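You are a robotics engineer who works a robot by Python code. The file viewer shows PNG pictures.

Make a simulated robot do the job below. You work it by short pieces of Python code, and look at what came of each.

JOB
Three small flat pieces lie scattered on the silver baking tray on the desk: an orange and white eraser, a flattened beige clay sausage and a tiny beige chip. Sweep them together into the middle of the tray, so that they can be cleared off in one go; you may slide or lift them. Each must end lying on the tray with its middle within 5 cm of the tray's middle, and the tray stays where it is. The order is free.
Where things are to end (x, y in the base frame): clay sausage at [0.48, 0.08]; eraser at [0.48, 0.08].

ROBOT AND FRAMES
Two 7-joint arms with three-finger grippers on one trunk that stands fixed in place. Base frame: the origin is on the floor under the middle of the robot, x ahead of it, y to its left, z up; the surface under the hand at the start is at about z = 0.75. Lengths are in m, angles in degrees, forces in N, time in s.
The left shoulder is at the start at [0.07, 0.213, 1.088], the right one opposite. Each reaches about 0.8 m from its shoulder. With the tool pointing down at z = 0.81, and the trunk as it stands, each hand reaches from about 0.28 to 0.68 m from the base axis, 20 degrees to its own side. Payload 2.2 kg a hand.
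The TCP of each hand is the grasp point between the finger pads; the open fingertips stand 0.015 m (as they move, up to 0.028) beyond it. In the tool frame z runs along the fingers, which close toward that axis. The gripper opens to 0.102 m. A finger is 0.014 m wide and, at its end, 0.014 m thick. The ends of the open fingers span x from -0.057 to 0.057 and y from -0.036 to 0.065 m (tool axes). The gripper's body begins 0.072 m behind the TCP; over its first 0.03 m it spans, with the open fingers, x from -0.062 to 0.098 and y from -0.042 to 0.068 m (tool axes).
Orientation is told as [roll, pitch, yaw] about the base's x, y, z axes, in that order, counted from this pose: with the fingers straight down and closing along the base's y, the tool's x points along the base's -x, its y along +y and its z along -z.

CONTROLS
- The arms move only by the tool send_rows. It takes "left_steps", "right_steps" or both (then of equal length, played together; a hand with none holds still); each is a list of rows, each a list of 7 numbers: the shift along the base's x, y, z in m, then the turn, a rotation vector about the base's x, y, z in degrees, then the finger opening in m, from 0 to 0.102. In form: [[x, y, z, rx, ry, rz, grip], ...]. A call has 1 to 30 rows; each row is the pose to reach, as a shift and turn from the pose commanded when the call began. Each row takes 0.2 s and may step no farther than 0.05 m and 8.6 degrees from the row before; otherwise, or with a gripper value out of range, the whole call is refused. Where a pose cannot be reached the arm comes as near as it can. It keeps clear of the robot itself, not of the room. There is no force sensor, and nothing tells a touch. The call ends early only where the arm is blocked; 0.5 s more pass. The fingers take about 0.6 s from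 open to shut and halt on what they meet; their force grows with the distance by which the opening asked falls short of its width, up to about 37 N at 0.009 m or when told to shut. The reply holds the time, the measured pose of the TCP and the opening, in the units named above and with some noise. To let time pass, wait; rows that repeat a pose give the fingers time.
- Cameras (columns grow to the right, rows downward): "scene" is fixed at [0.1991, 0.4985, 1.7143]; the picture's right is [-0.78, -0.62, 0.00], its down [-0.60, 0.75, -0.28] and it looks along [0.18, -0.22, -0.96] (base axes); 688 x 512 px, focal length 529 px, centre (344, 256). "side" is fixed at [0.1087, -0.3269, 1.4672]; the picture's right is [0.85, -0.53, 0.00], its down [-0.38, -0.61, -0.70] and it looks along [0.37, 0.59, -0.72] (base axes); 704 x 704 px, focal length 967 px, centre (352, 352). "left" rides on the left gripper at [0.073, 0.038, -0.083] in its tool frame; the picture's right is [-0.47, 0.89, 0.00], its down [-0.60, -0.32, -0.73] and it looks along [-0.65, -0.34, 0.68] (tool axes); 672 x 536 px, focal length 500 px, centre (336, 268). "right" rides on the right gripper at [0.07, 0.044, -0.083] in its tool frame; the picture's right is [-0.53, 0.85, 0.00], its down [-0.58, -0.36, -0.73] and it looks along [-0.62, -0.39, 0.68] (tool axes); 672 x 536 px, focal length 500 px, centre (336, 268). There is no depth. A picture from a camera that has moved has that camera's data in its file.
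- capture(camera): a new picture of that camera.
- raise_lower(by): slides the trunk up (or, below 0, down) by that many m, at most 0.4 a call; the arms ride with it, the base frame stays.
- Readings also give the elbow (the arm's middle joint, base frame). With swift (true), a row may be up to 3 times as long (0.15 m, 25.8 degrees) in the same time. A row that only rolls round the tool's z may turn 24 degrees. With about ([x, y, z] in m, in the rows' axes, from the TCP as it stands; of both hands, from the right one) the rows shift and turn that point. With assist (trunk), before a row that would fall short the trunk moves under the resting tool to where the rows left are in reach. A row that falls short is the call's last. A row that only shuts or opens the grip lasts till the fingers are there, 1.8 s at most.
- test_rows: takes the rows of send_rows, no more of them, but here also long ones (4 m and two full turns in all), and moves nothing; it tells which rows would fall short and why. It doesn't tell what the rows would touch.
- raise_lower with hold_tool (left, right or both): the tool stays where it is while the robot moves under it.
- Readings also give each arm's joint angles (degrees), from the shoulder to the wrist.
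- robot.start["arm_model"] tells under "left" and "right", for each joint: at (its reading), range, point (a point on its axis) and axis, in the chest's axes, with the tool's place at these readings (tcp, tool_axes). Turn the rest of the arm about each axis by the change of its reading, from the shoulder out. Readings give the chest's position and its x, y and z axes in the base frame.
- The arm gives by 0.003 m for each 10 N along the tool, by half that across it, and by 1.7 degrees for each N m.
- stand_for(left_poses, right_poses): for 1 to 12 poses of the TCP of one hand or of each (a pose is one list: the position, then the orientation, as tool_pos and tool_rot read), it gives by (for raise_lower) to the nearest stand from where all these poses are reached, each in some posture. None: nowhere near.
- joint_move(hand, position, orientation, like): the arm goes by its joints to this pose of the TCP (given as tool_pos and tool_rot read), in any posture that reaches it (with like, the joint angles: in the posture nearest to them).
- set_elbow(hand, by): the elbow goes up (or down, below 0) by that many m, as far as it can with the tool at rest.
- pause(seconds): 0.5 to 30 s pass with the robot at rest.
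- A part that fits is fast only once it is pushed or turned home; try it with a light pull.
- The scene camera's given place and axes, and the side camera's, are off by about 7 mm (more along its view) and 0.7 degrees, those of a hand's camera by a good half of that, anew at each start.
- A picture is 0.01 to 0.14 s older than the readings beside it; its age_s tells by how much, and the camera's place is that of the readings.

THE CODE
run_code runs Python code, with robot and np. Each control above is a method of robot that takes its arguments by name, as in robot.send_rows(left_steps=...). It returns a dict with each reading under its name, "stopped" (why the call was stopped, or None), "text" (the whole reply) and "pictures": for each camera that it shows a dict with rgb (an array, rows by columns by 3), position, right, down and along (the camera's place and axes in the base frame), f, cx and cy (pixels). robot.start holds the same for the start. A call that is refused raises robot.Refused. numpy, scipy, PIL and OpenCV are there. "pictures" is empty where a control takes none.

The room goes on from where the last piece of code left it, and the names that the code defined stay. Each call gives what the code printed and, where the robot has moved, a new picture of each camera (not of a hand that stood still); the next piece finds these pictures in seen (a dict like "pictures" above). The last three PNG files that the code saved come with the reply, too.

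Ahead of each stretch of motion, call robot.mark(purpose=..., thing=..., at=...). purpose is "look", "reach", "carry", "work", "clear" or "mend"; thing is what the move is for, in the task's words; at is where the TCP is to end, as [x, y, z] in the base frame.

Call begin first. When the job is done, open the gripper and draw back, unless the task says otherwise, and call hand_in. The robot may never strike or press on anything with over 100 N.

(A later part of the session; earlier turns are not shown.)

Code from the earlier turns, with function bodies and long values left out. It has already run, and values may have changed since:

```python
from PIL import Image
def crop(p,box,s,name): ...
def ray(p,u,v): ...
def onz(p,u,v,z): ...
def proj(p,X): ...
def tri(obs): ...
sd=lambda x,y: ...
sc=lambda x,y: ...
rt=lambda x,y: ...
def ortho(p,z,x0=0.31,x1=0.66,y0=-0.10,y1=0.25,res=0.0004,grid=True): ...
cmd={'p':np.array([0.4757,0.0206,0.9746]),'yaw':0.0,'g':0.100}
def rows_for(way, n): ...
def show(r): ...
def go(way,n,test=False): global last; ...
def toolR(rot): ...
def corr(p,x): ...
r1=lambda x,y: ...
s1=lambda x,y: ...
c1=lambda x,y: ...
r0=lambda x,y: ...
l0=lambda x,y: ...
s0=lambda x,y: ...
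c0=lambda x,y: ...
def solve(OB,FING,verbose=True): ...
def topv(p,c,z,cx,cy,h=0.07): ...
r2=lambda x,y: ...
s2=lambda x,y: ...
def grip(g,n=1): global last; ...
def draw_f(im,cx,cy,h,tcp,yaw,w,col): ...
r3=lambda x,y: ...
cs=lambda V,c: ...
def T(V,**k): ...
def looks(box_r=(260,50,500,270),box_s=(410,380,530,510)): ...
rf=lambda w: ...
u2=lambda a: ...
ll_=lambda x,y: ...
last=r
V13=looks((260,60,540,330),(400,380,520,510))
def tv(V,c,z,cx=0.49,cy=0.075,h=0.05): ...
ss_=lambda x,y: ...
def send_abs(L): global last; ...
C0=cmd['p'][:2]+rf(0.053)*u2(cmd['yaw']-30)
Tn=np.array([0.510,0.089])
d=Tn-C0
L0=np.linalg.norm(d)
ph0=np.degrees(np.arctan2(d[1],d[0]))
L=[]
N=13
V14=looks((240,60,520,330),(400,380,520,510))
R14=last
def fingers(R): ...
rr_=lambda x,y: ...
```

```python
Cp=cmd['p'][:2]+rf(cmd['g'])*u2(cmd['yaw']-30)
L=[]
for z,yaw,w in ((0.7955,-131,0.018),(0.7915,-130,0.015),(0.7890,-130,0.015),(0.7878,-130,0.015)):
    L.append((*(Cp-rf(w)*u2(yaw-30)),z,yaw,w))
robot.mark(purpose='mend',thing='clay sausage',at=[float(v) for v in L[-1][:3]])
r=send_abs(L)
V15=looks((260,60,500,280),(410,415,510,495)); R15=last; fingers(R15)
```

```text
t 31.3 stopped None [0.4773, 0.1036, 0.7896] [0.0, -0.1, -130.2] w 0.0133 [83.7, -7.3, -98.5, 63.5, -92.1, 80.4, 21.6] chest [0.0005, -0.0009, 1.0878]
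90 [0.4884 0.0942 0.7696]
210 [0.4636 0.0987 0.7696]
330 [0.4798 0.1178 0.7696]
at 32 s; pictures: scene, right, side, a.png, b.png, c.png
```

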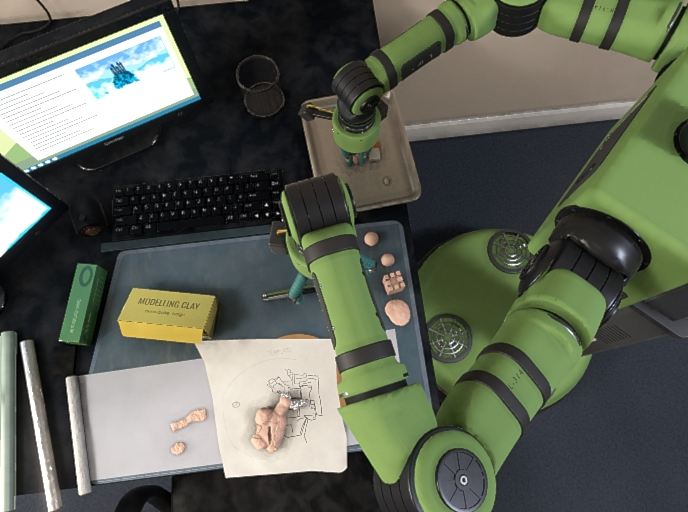

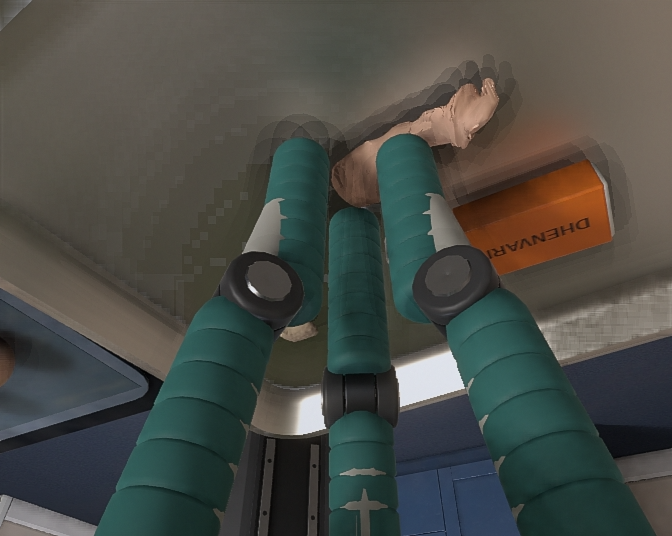

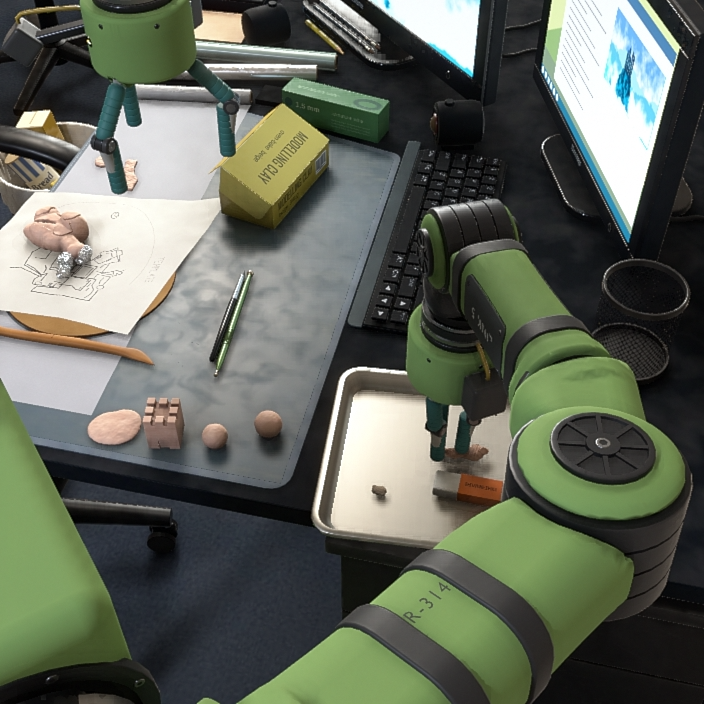

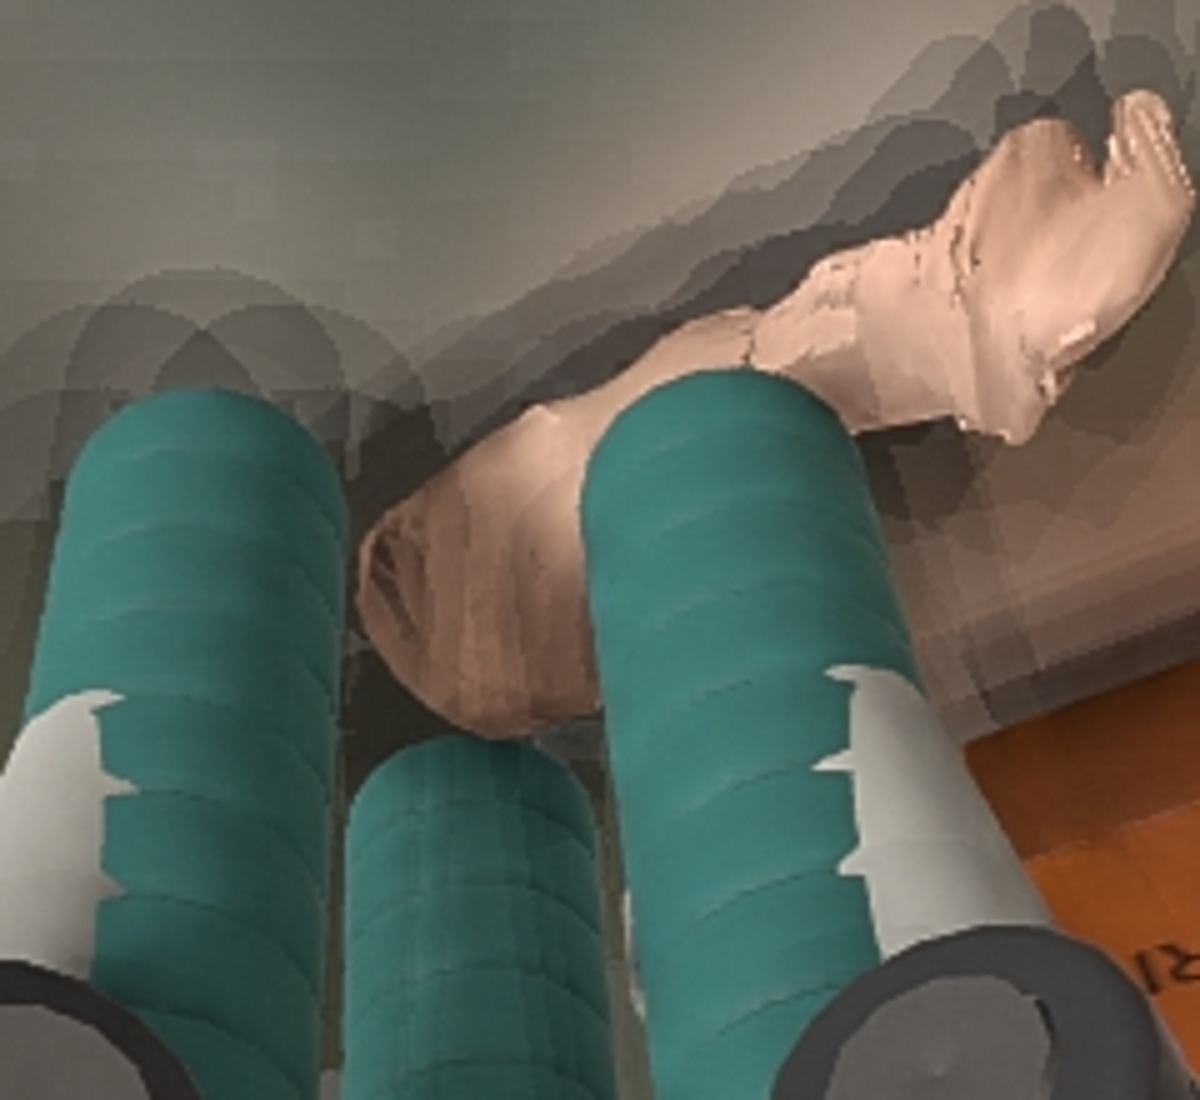

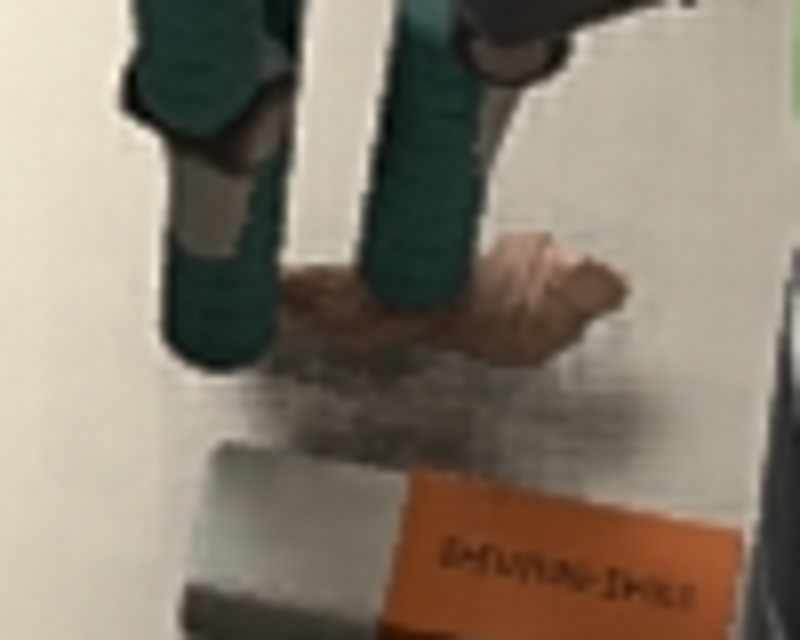

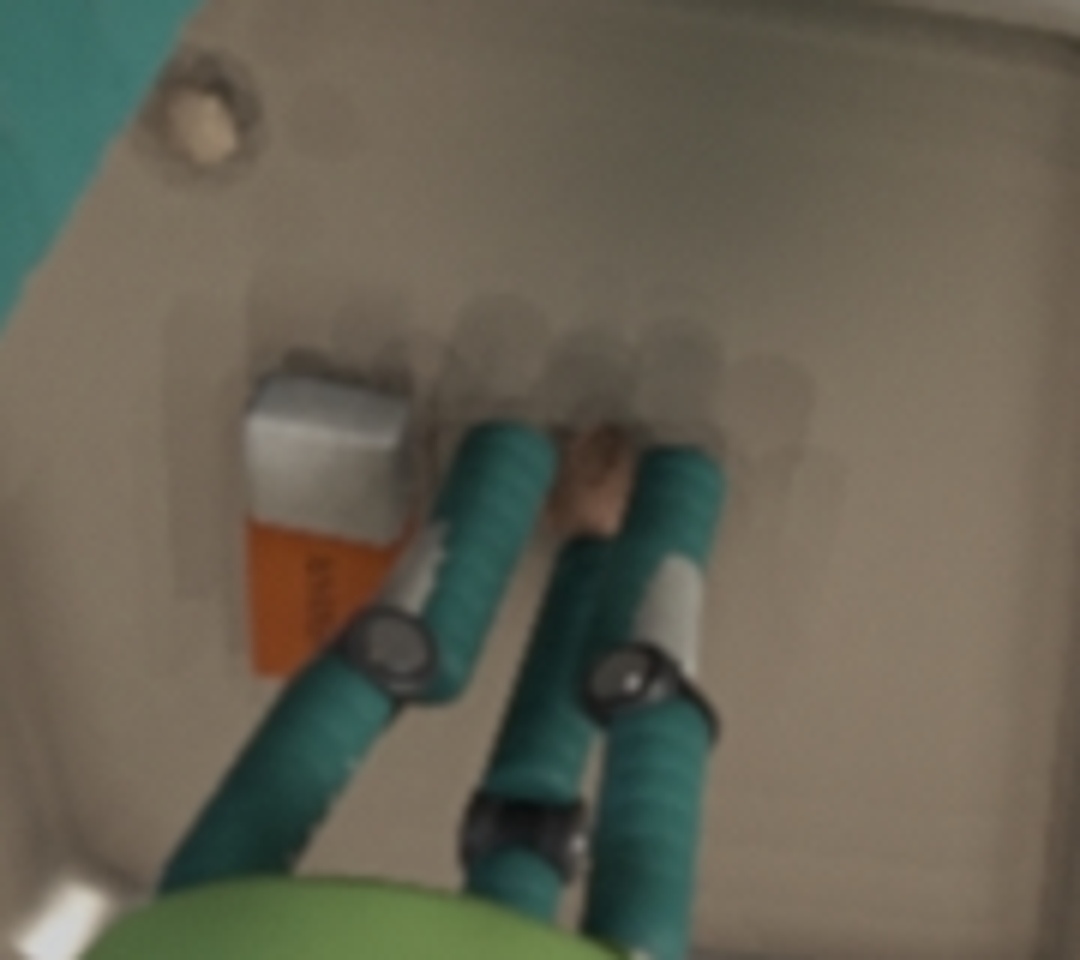

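```python
Ap=cmd['p'][:2]+rf(cmd['g'])*u2(cmd['yaw']+90)
L=[]
for i in range(1,7):
    w=0.015+0.0034*i
    L.append((*(Ap-rf(w)*u2(-130+90)),0.7878+0.0001*i,-130,w))
robot.mark(purpose='mend',thing='clay sausage',at=[float(v) for v in L[-1][:3]])
r=send_abs(L)
V16=looks((280,50,540,280),(410,415,510,495)); R16=last; fingers(R16)
```

```text
t 33.1 stopped None [0.4698, 0.1096, 0.7892] [0.2, 0.0, -130.1] w 0.0333 [83.8, -7.8, -98.8, 64.9, -92.6, 80.3, 23.5] chest [0.0008, -0.0009, 1.0877]
90 [0.4886 0.0938 0.7693]
210 [0.4468 0.1012 0.7692]
330 [0.4741 0.1337 0.7692]
at 33 s; pictures: scene, right, side, a.png, b.png, c.png
```

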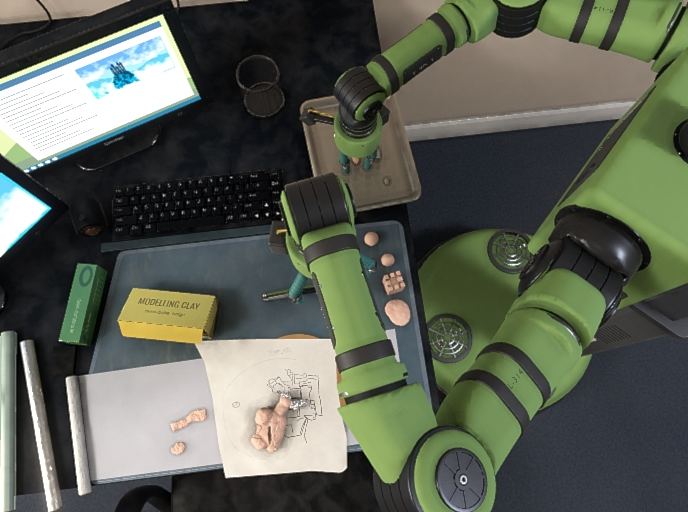

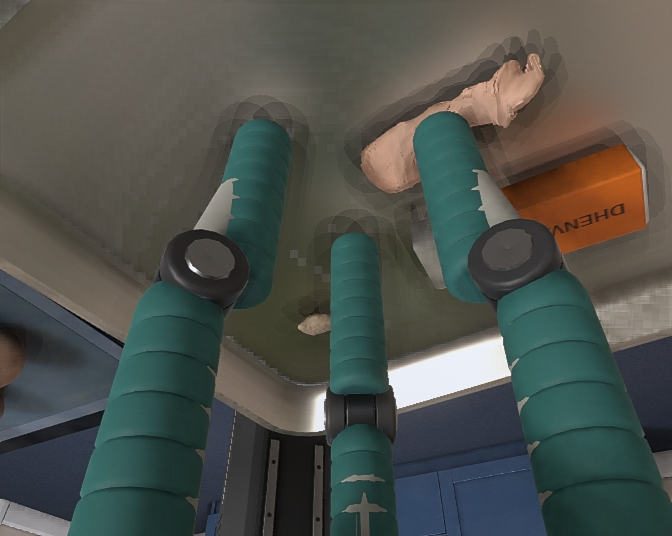

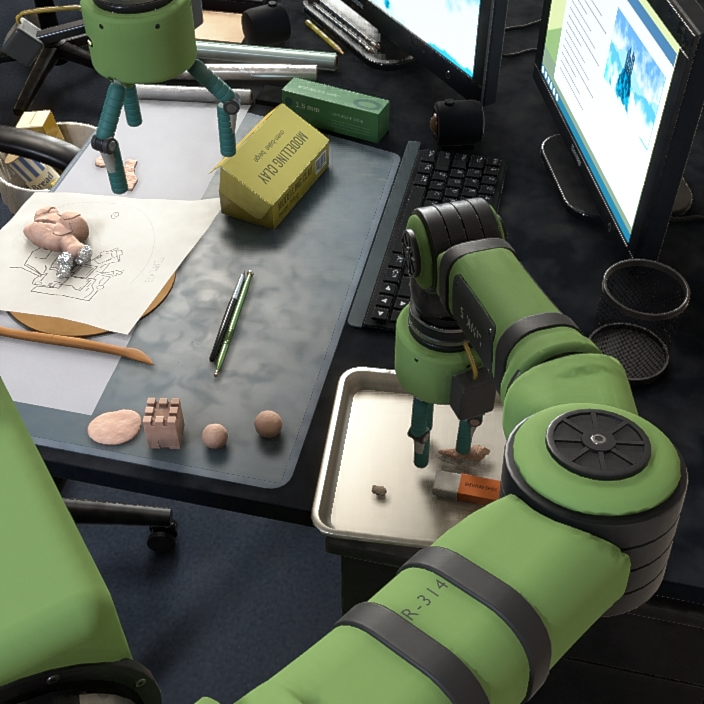

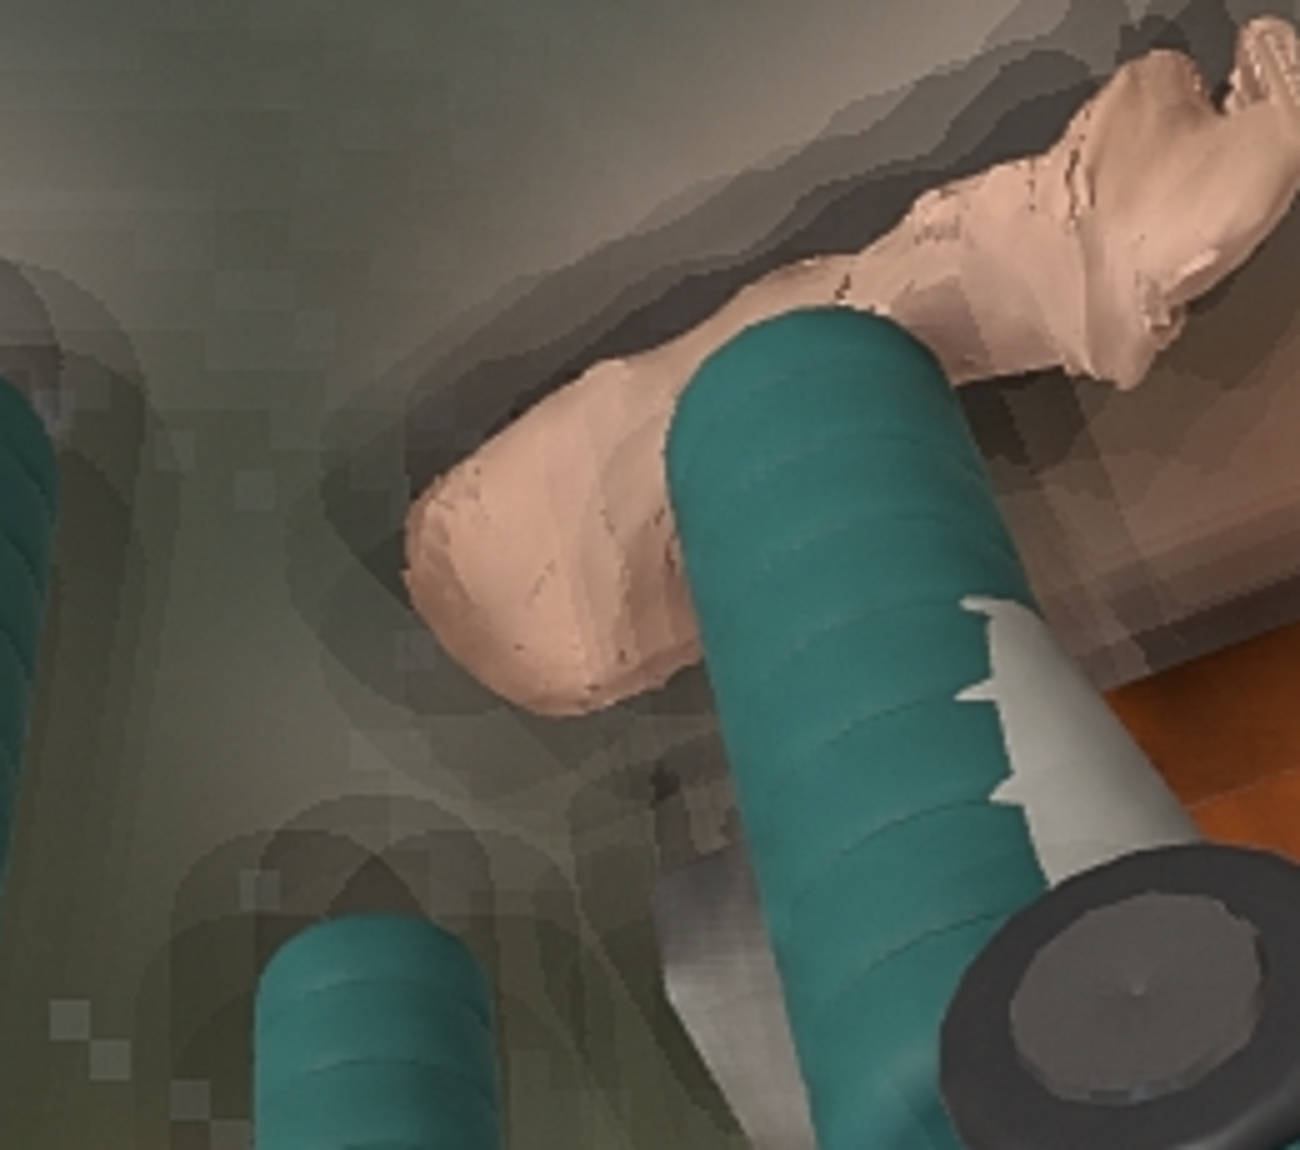

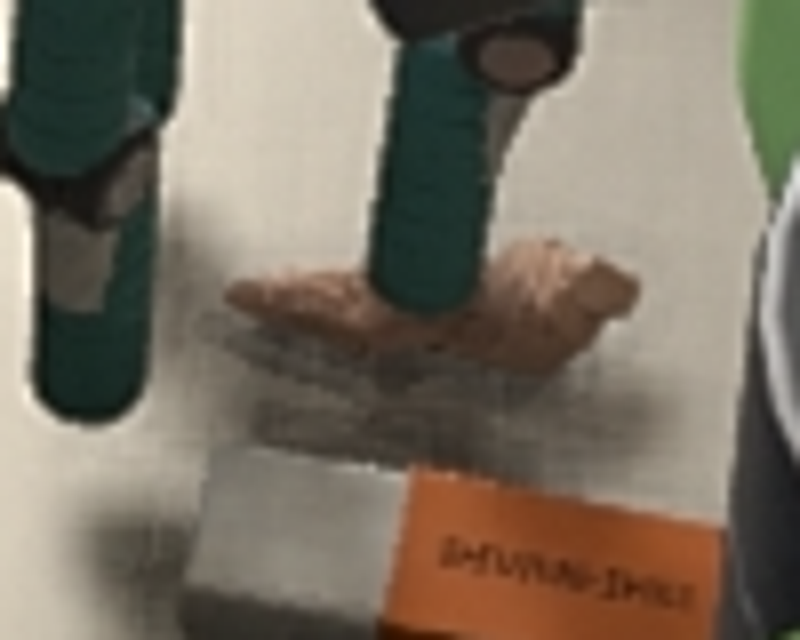

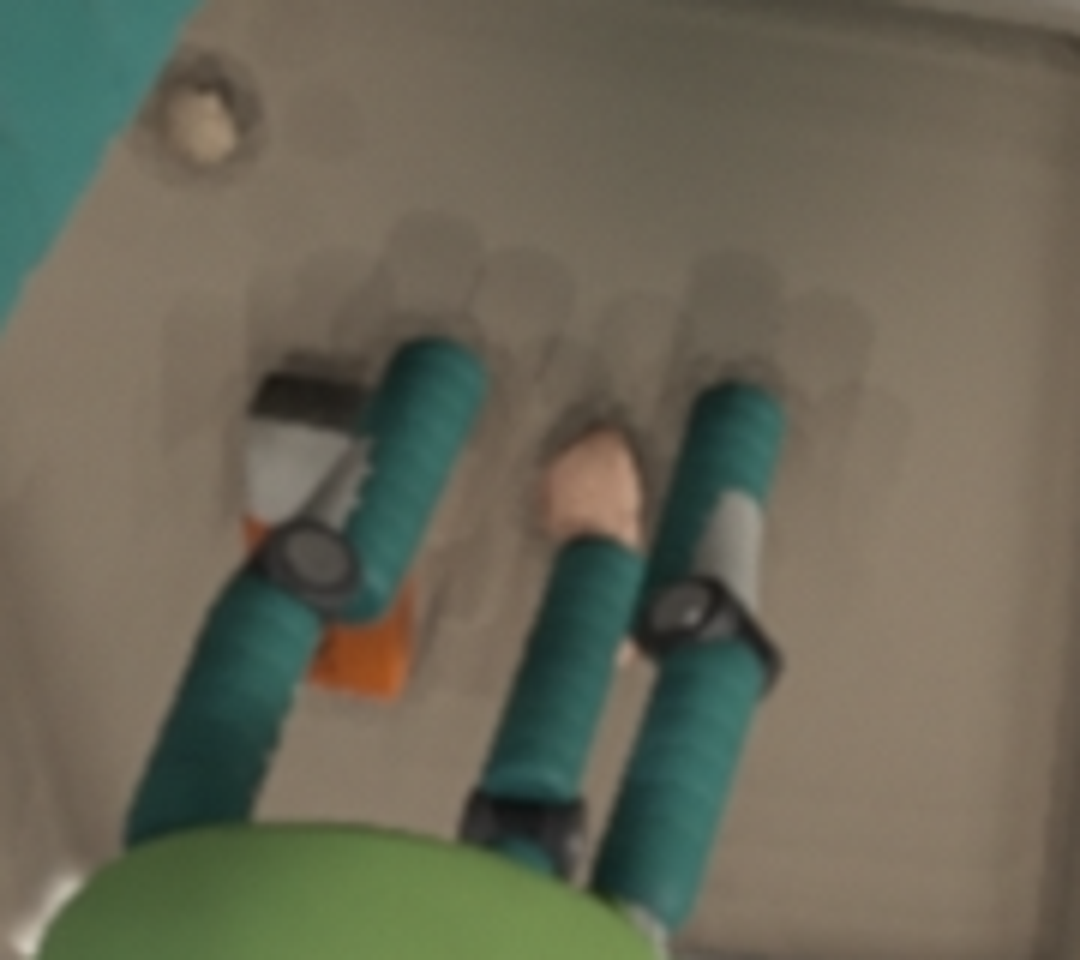

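```python
robot.mark(purpose='clear',thing='clay sausage',at=[float(cmd['p'][0]),float(cmd['p'][1]),0.806])
r=go([(cmd['p'][0],cmd['p'][1],0.806,-130,cmd['g'])],4)
V17=looks((280,20,560,280),(410,415,510,495)); R17=last; fingers(R17)
```

```text
t 34.4 stopped None [0.4697, 0.109, 0.8063] [0.0, -0.1, -130.0] w 0.0329 [85.4, -7.3, -97.6, 66.2, -91.4, 81.8, 24.0] chest [0.001, -0.0008, 1.0877]
90 [0.4883 0.0934 0.7863]
210 [0.4468 0.1007 0.7863]
330 [0.4739 0.1329 0.7863]
at 34 s; pictures: scene, right, side, a.png, b.png, c.png
```

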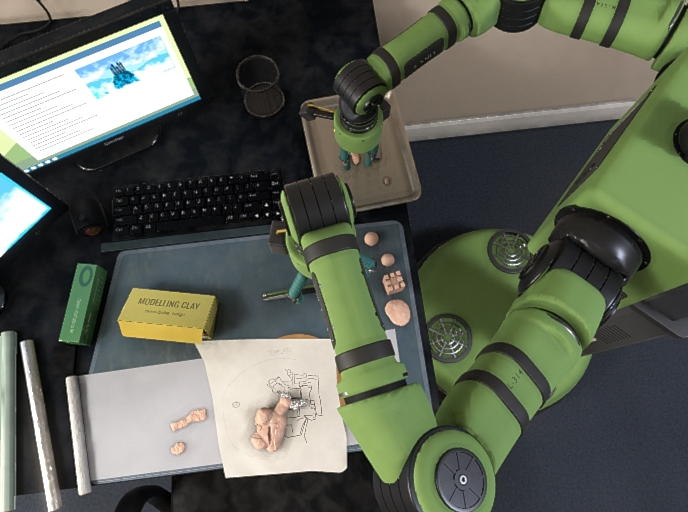

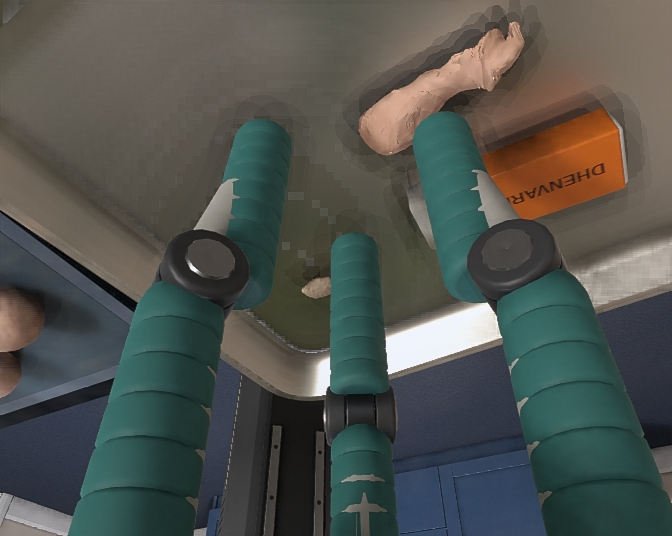

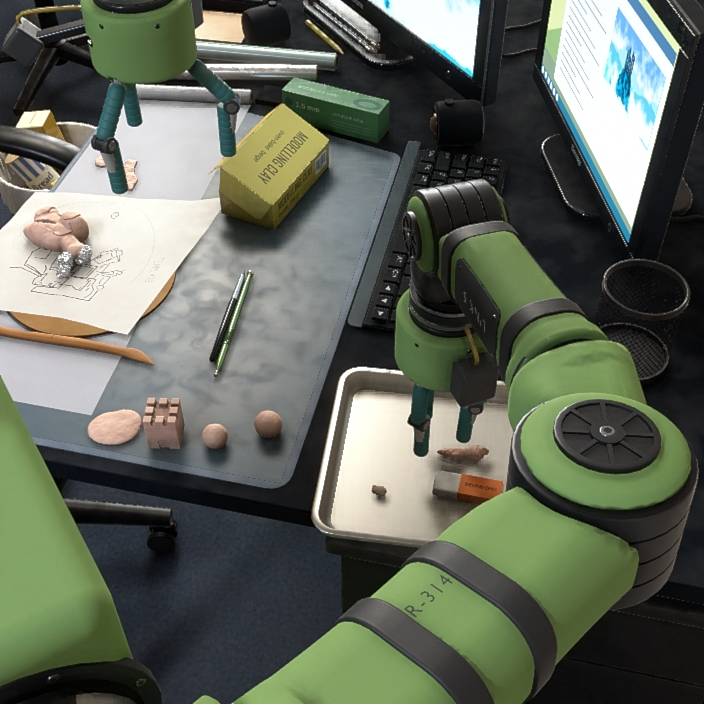

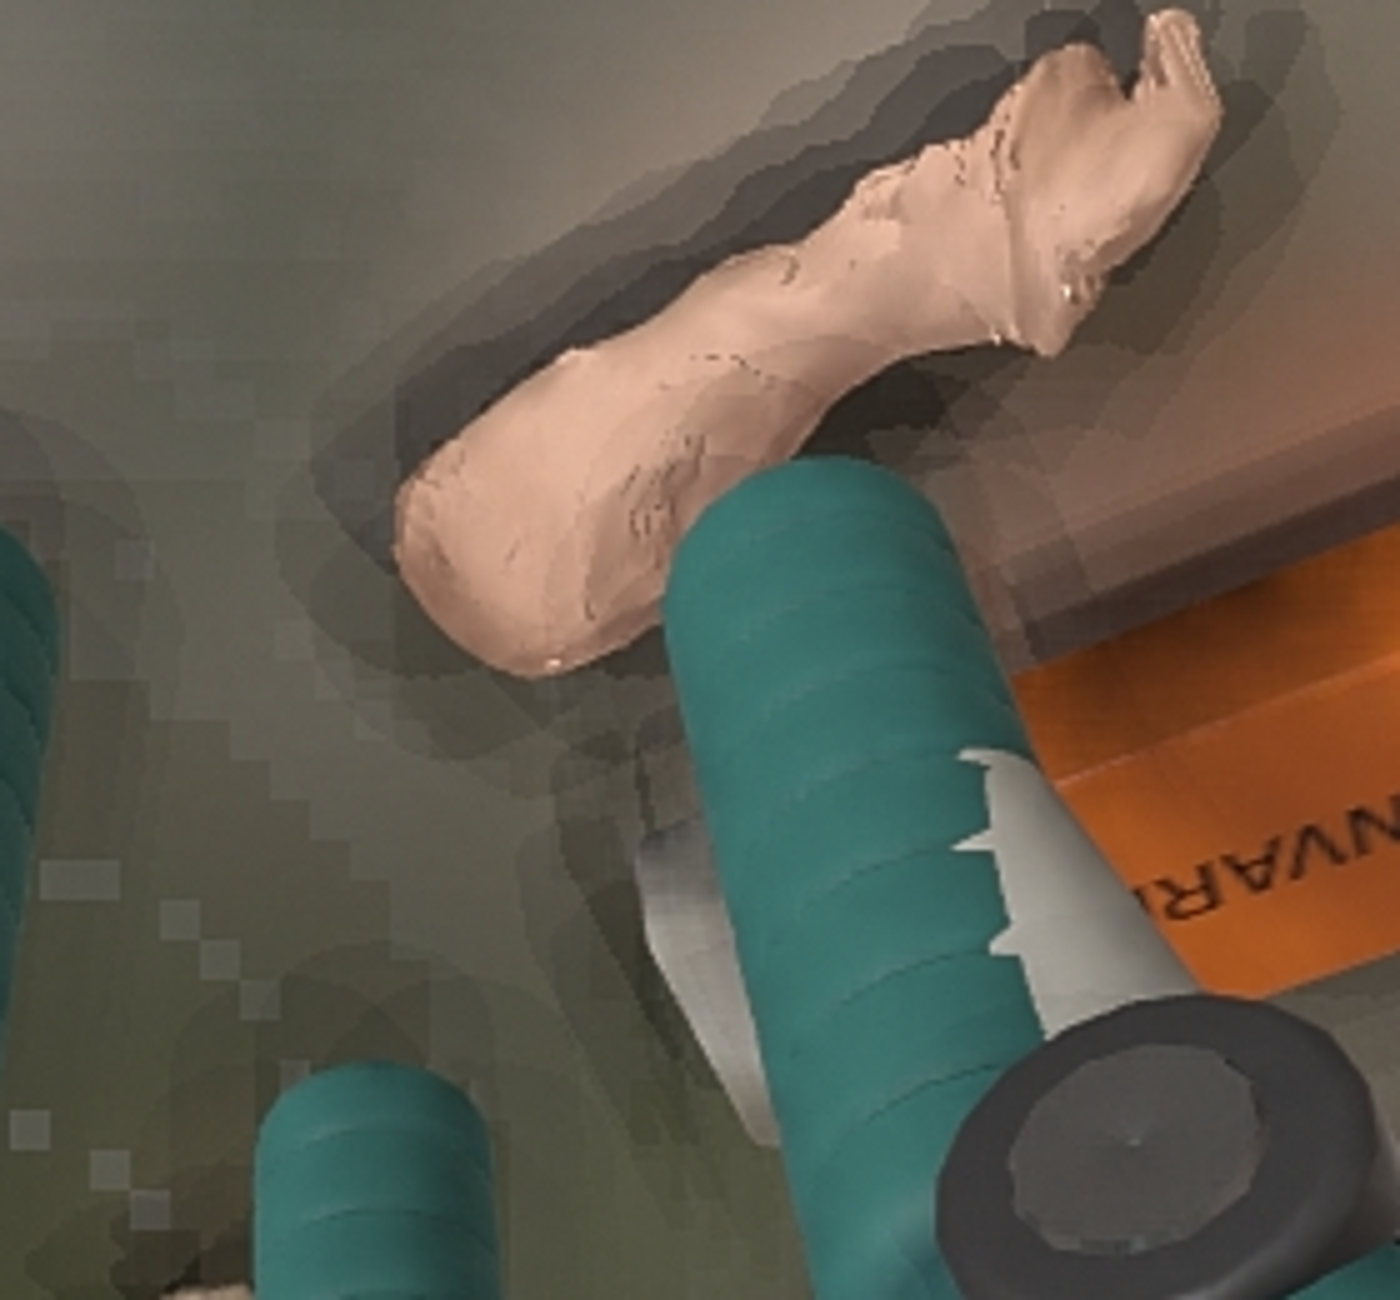

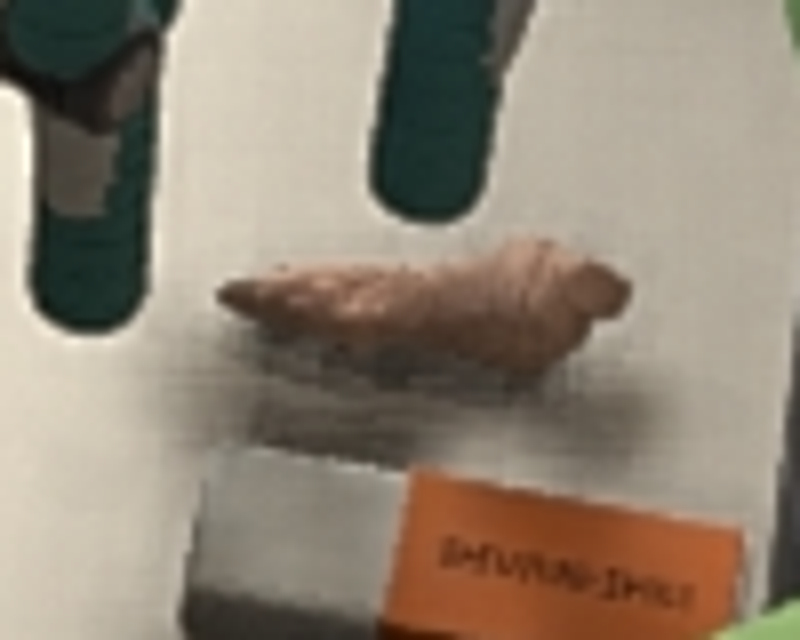

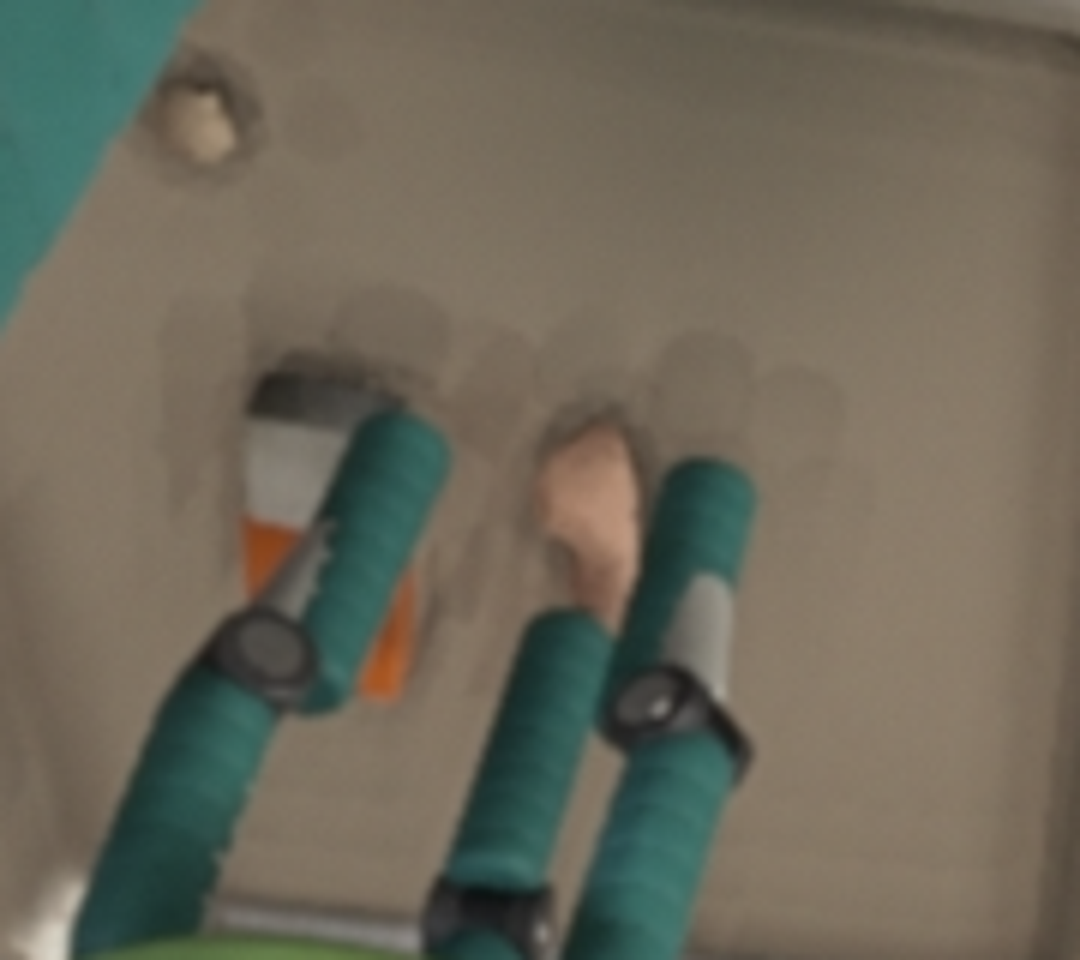

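```python
print('chip',T(V17,side=(378.7,489.5),left=ll_(203,127)))
print('head end',T(V17,side=(410+222/8-.5,415+295/8-.5),right=(280+440/5,20+600/5)))
robot.mark(purpose='reach',thing='chip',at=[0.378,0.099,0.7835])
way=[(0.425,0.104,0.810,-140,0.016),(0.384,0.0995,0.803,-150,0.006),(0.3775,0.0995,0.7835,-150,0.006)]
go(way,9,test=True)
r=go(way,9)
V18=looks((240,40,480,280),(330,440,430,520)); R18=last; fingers(R18)
```

```text
chip (array([0.4013, 0.0997, 0.7591]), [[0.5, -0.4], [-0.5, -0.7]])
head end (array([0.4683, 0.105 , 0.763 ]), [[-0.2, -0.0], [0.4, -0.2]])
every row is in reach
t 36.8 stopped None [0.3787, 0.0986, 0.7848] [-0.2, 0.2, -149.8] w 0.0037 [84.9, -1.8, -101.9, 91.2, -95.5, 78.2, 63.9] chest [-0.0001, -0.0003, 1.089]
90 [0.3836 0.0903 0.7648]
210 [0.369  0.0987 0.7648]
330 [0.3835 0.1071 0.7648]
at 37 s; pictures: scene, right, side, a.png, b.png, c.png
```

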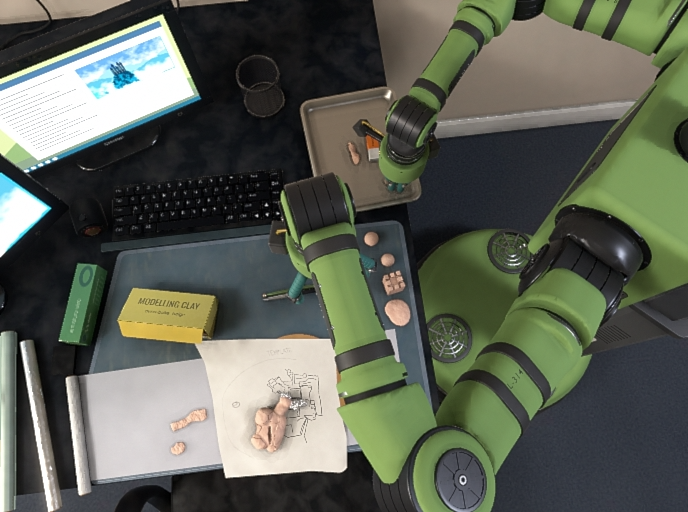

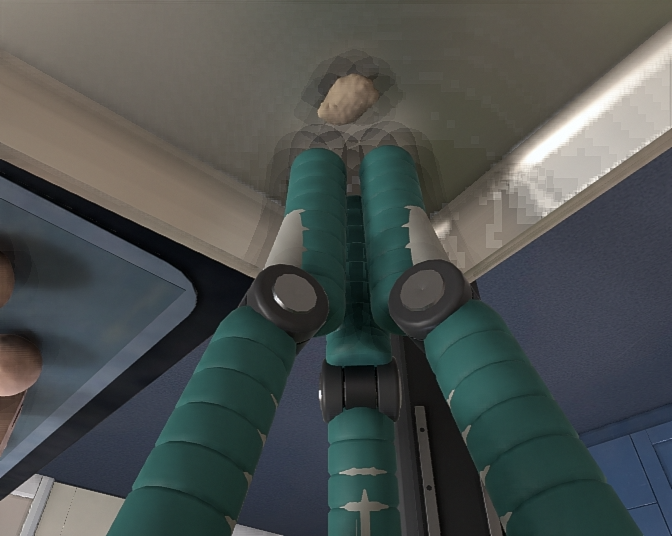

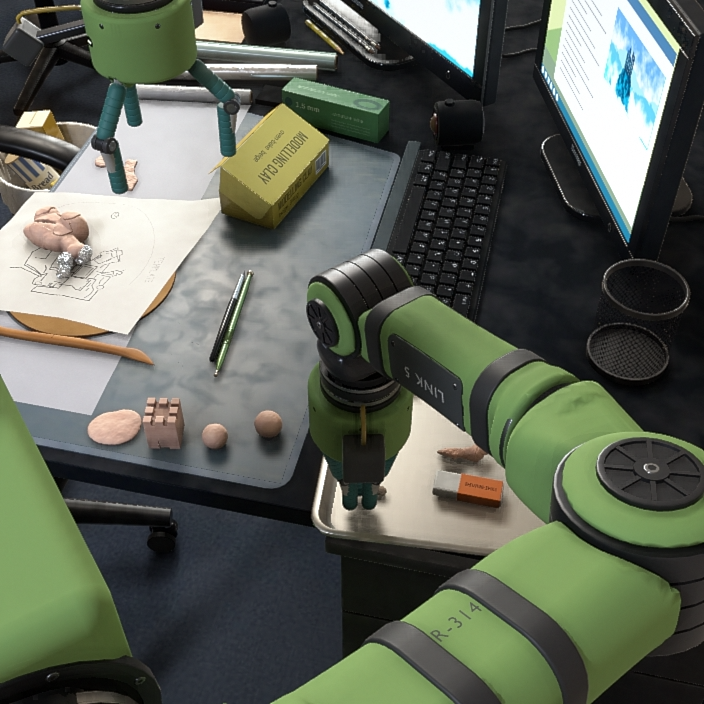

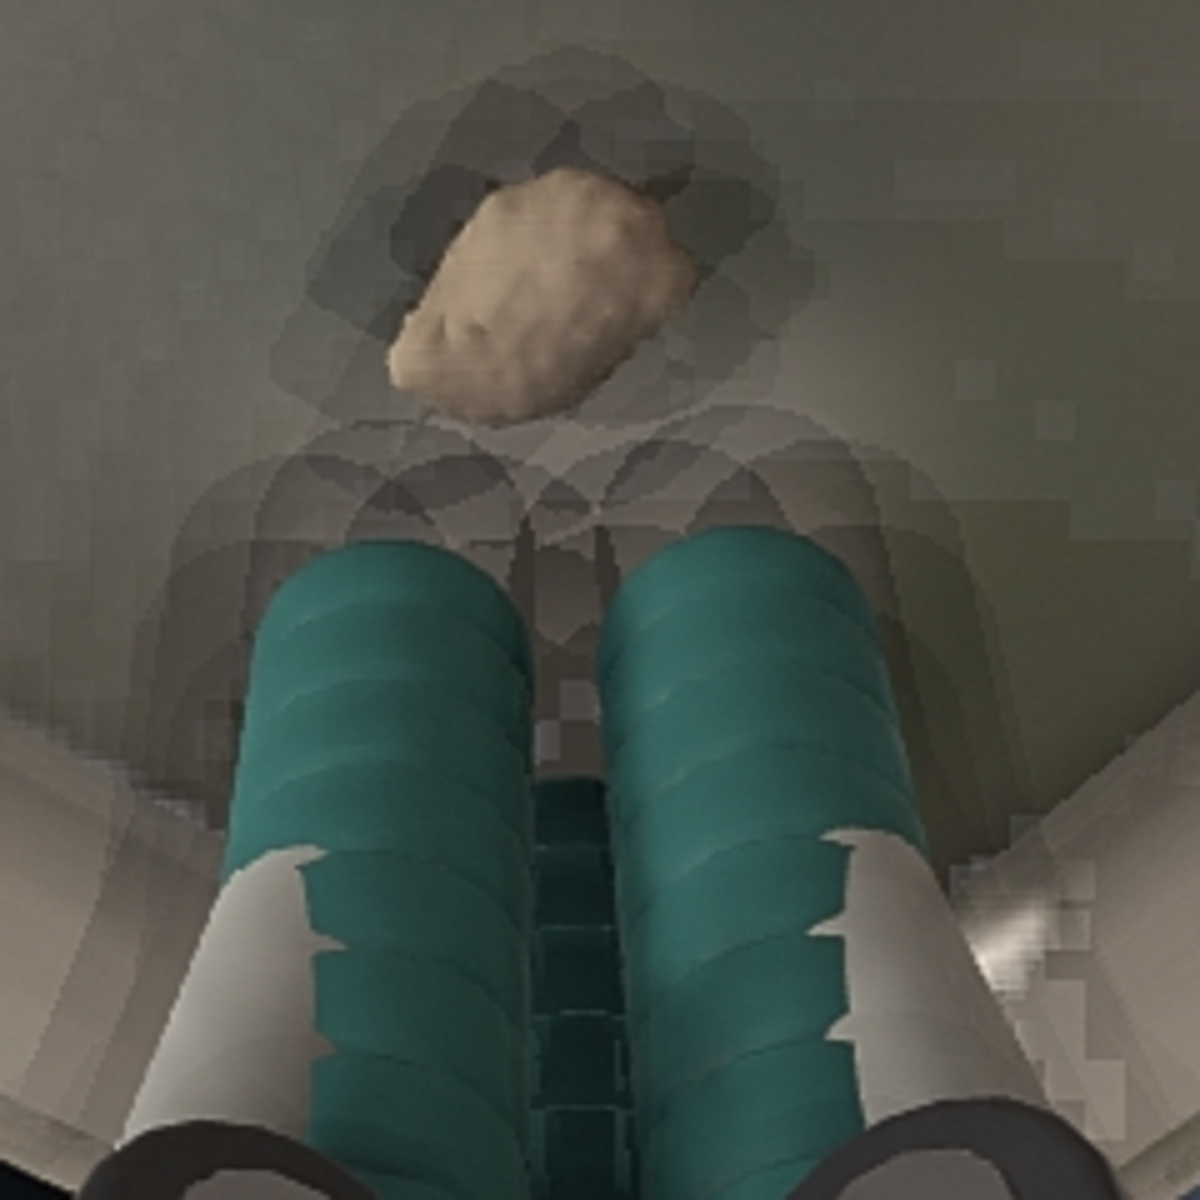

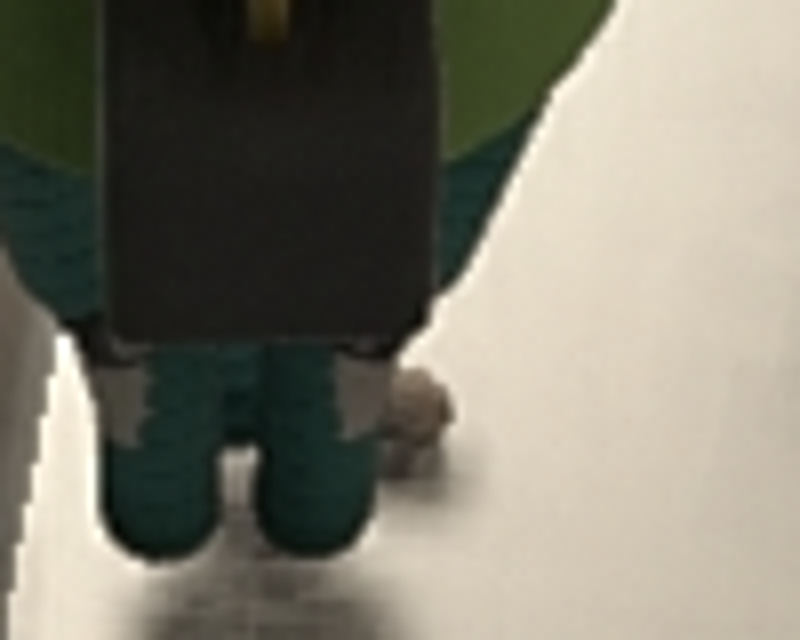

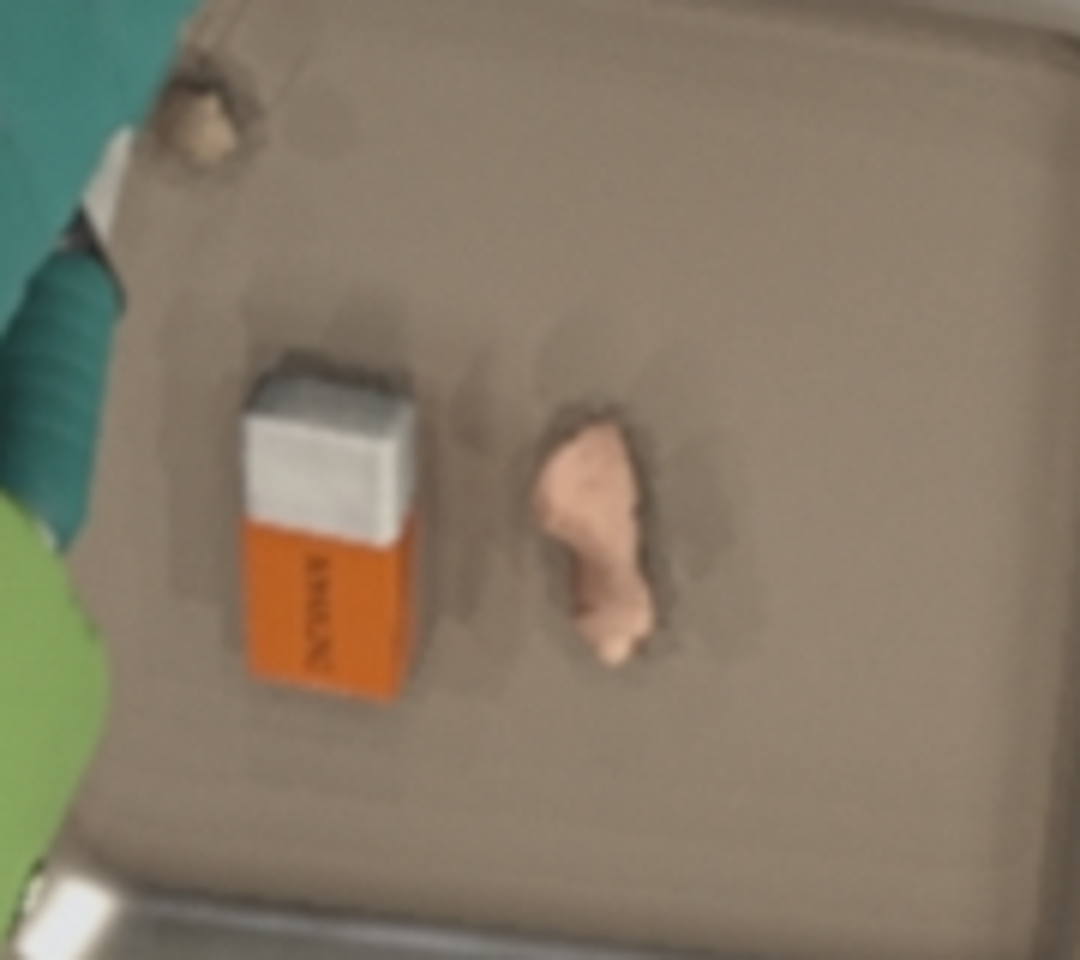

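```python
robot.mark(purpose='work',thing='chip',at=[0.442,0.100,0.783])
r=go([(0.3850,0.0997,0.7822,-150,0.006),(0.4420,0.1008,0.7826,-150,0.006)],10)
V19=looks((220,0,500,260),(390,420,510,520)); R19=last; fingers(R19)
```

```text
t 39.1 stopped None [0.4423, 0.0999, 0.7834] [-0.2, 0.1, -149.7] w 0.0037 [84.1, -4.0, -100.6, 75.2, -92.9, 78.5, 49.8] chest [-0.0001, -0.0003, 1.089]
90 [0.4472 0.0916 0.7634]
210 [0.4326 0.0999 0.7634]
330 [0.4471 0.1084 0.7634]
at 39 s; pictures: scene, right, side, a.png, b.png, c.png
```

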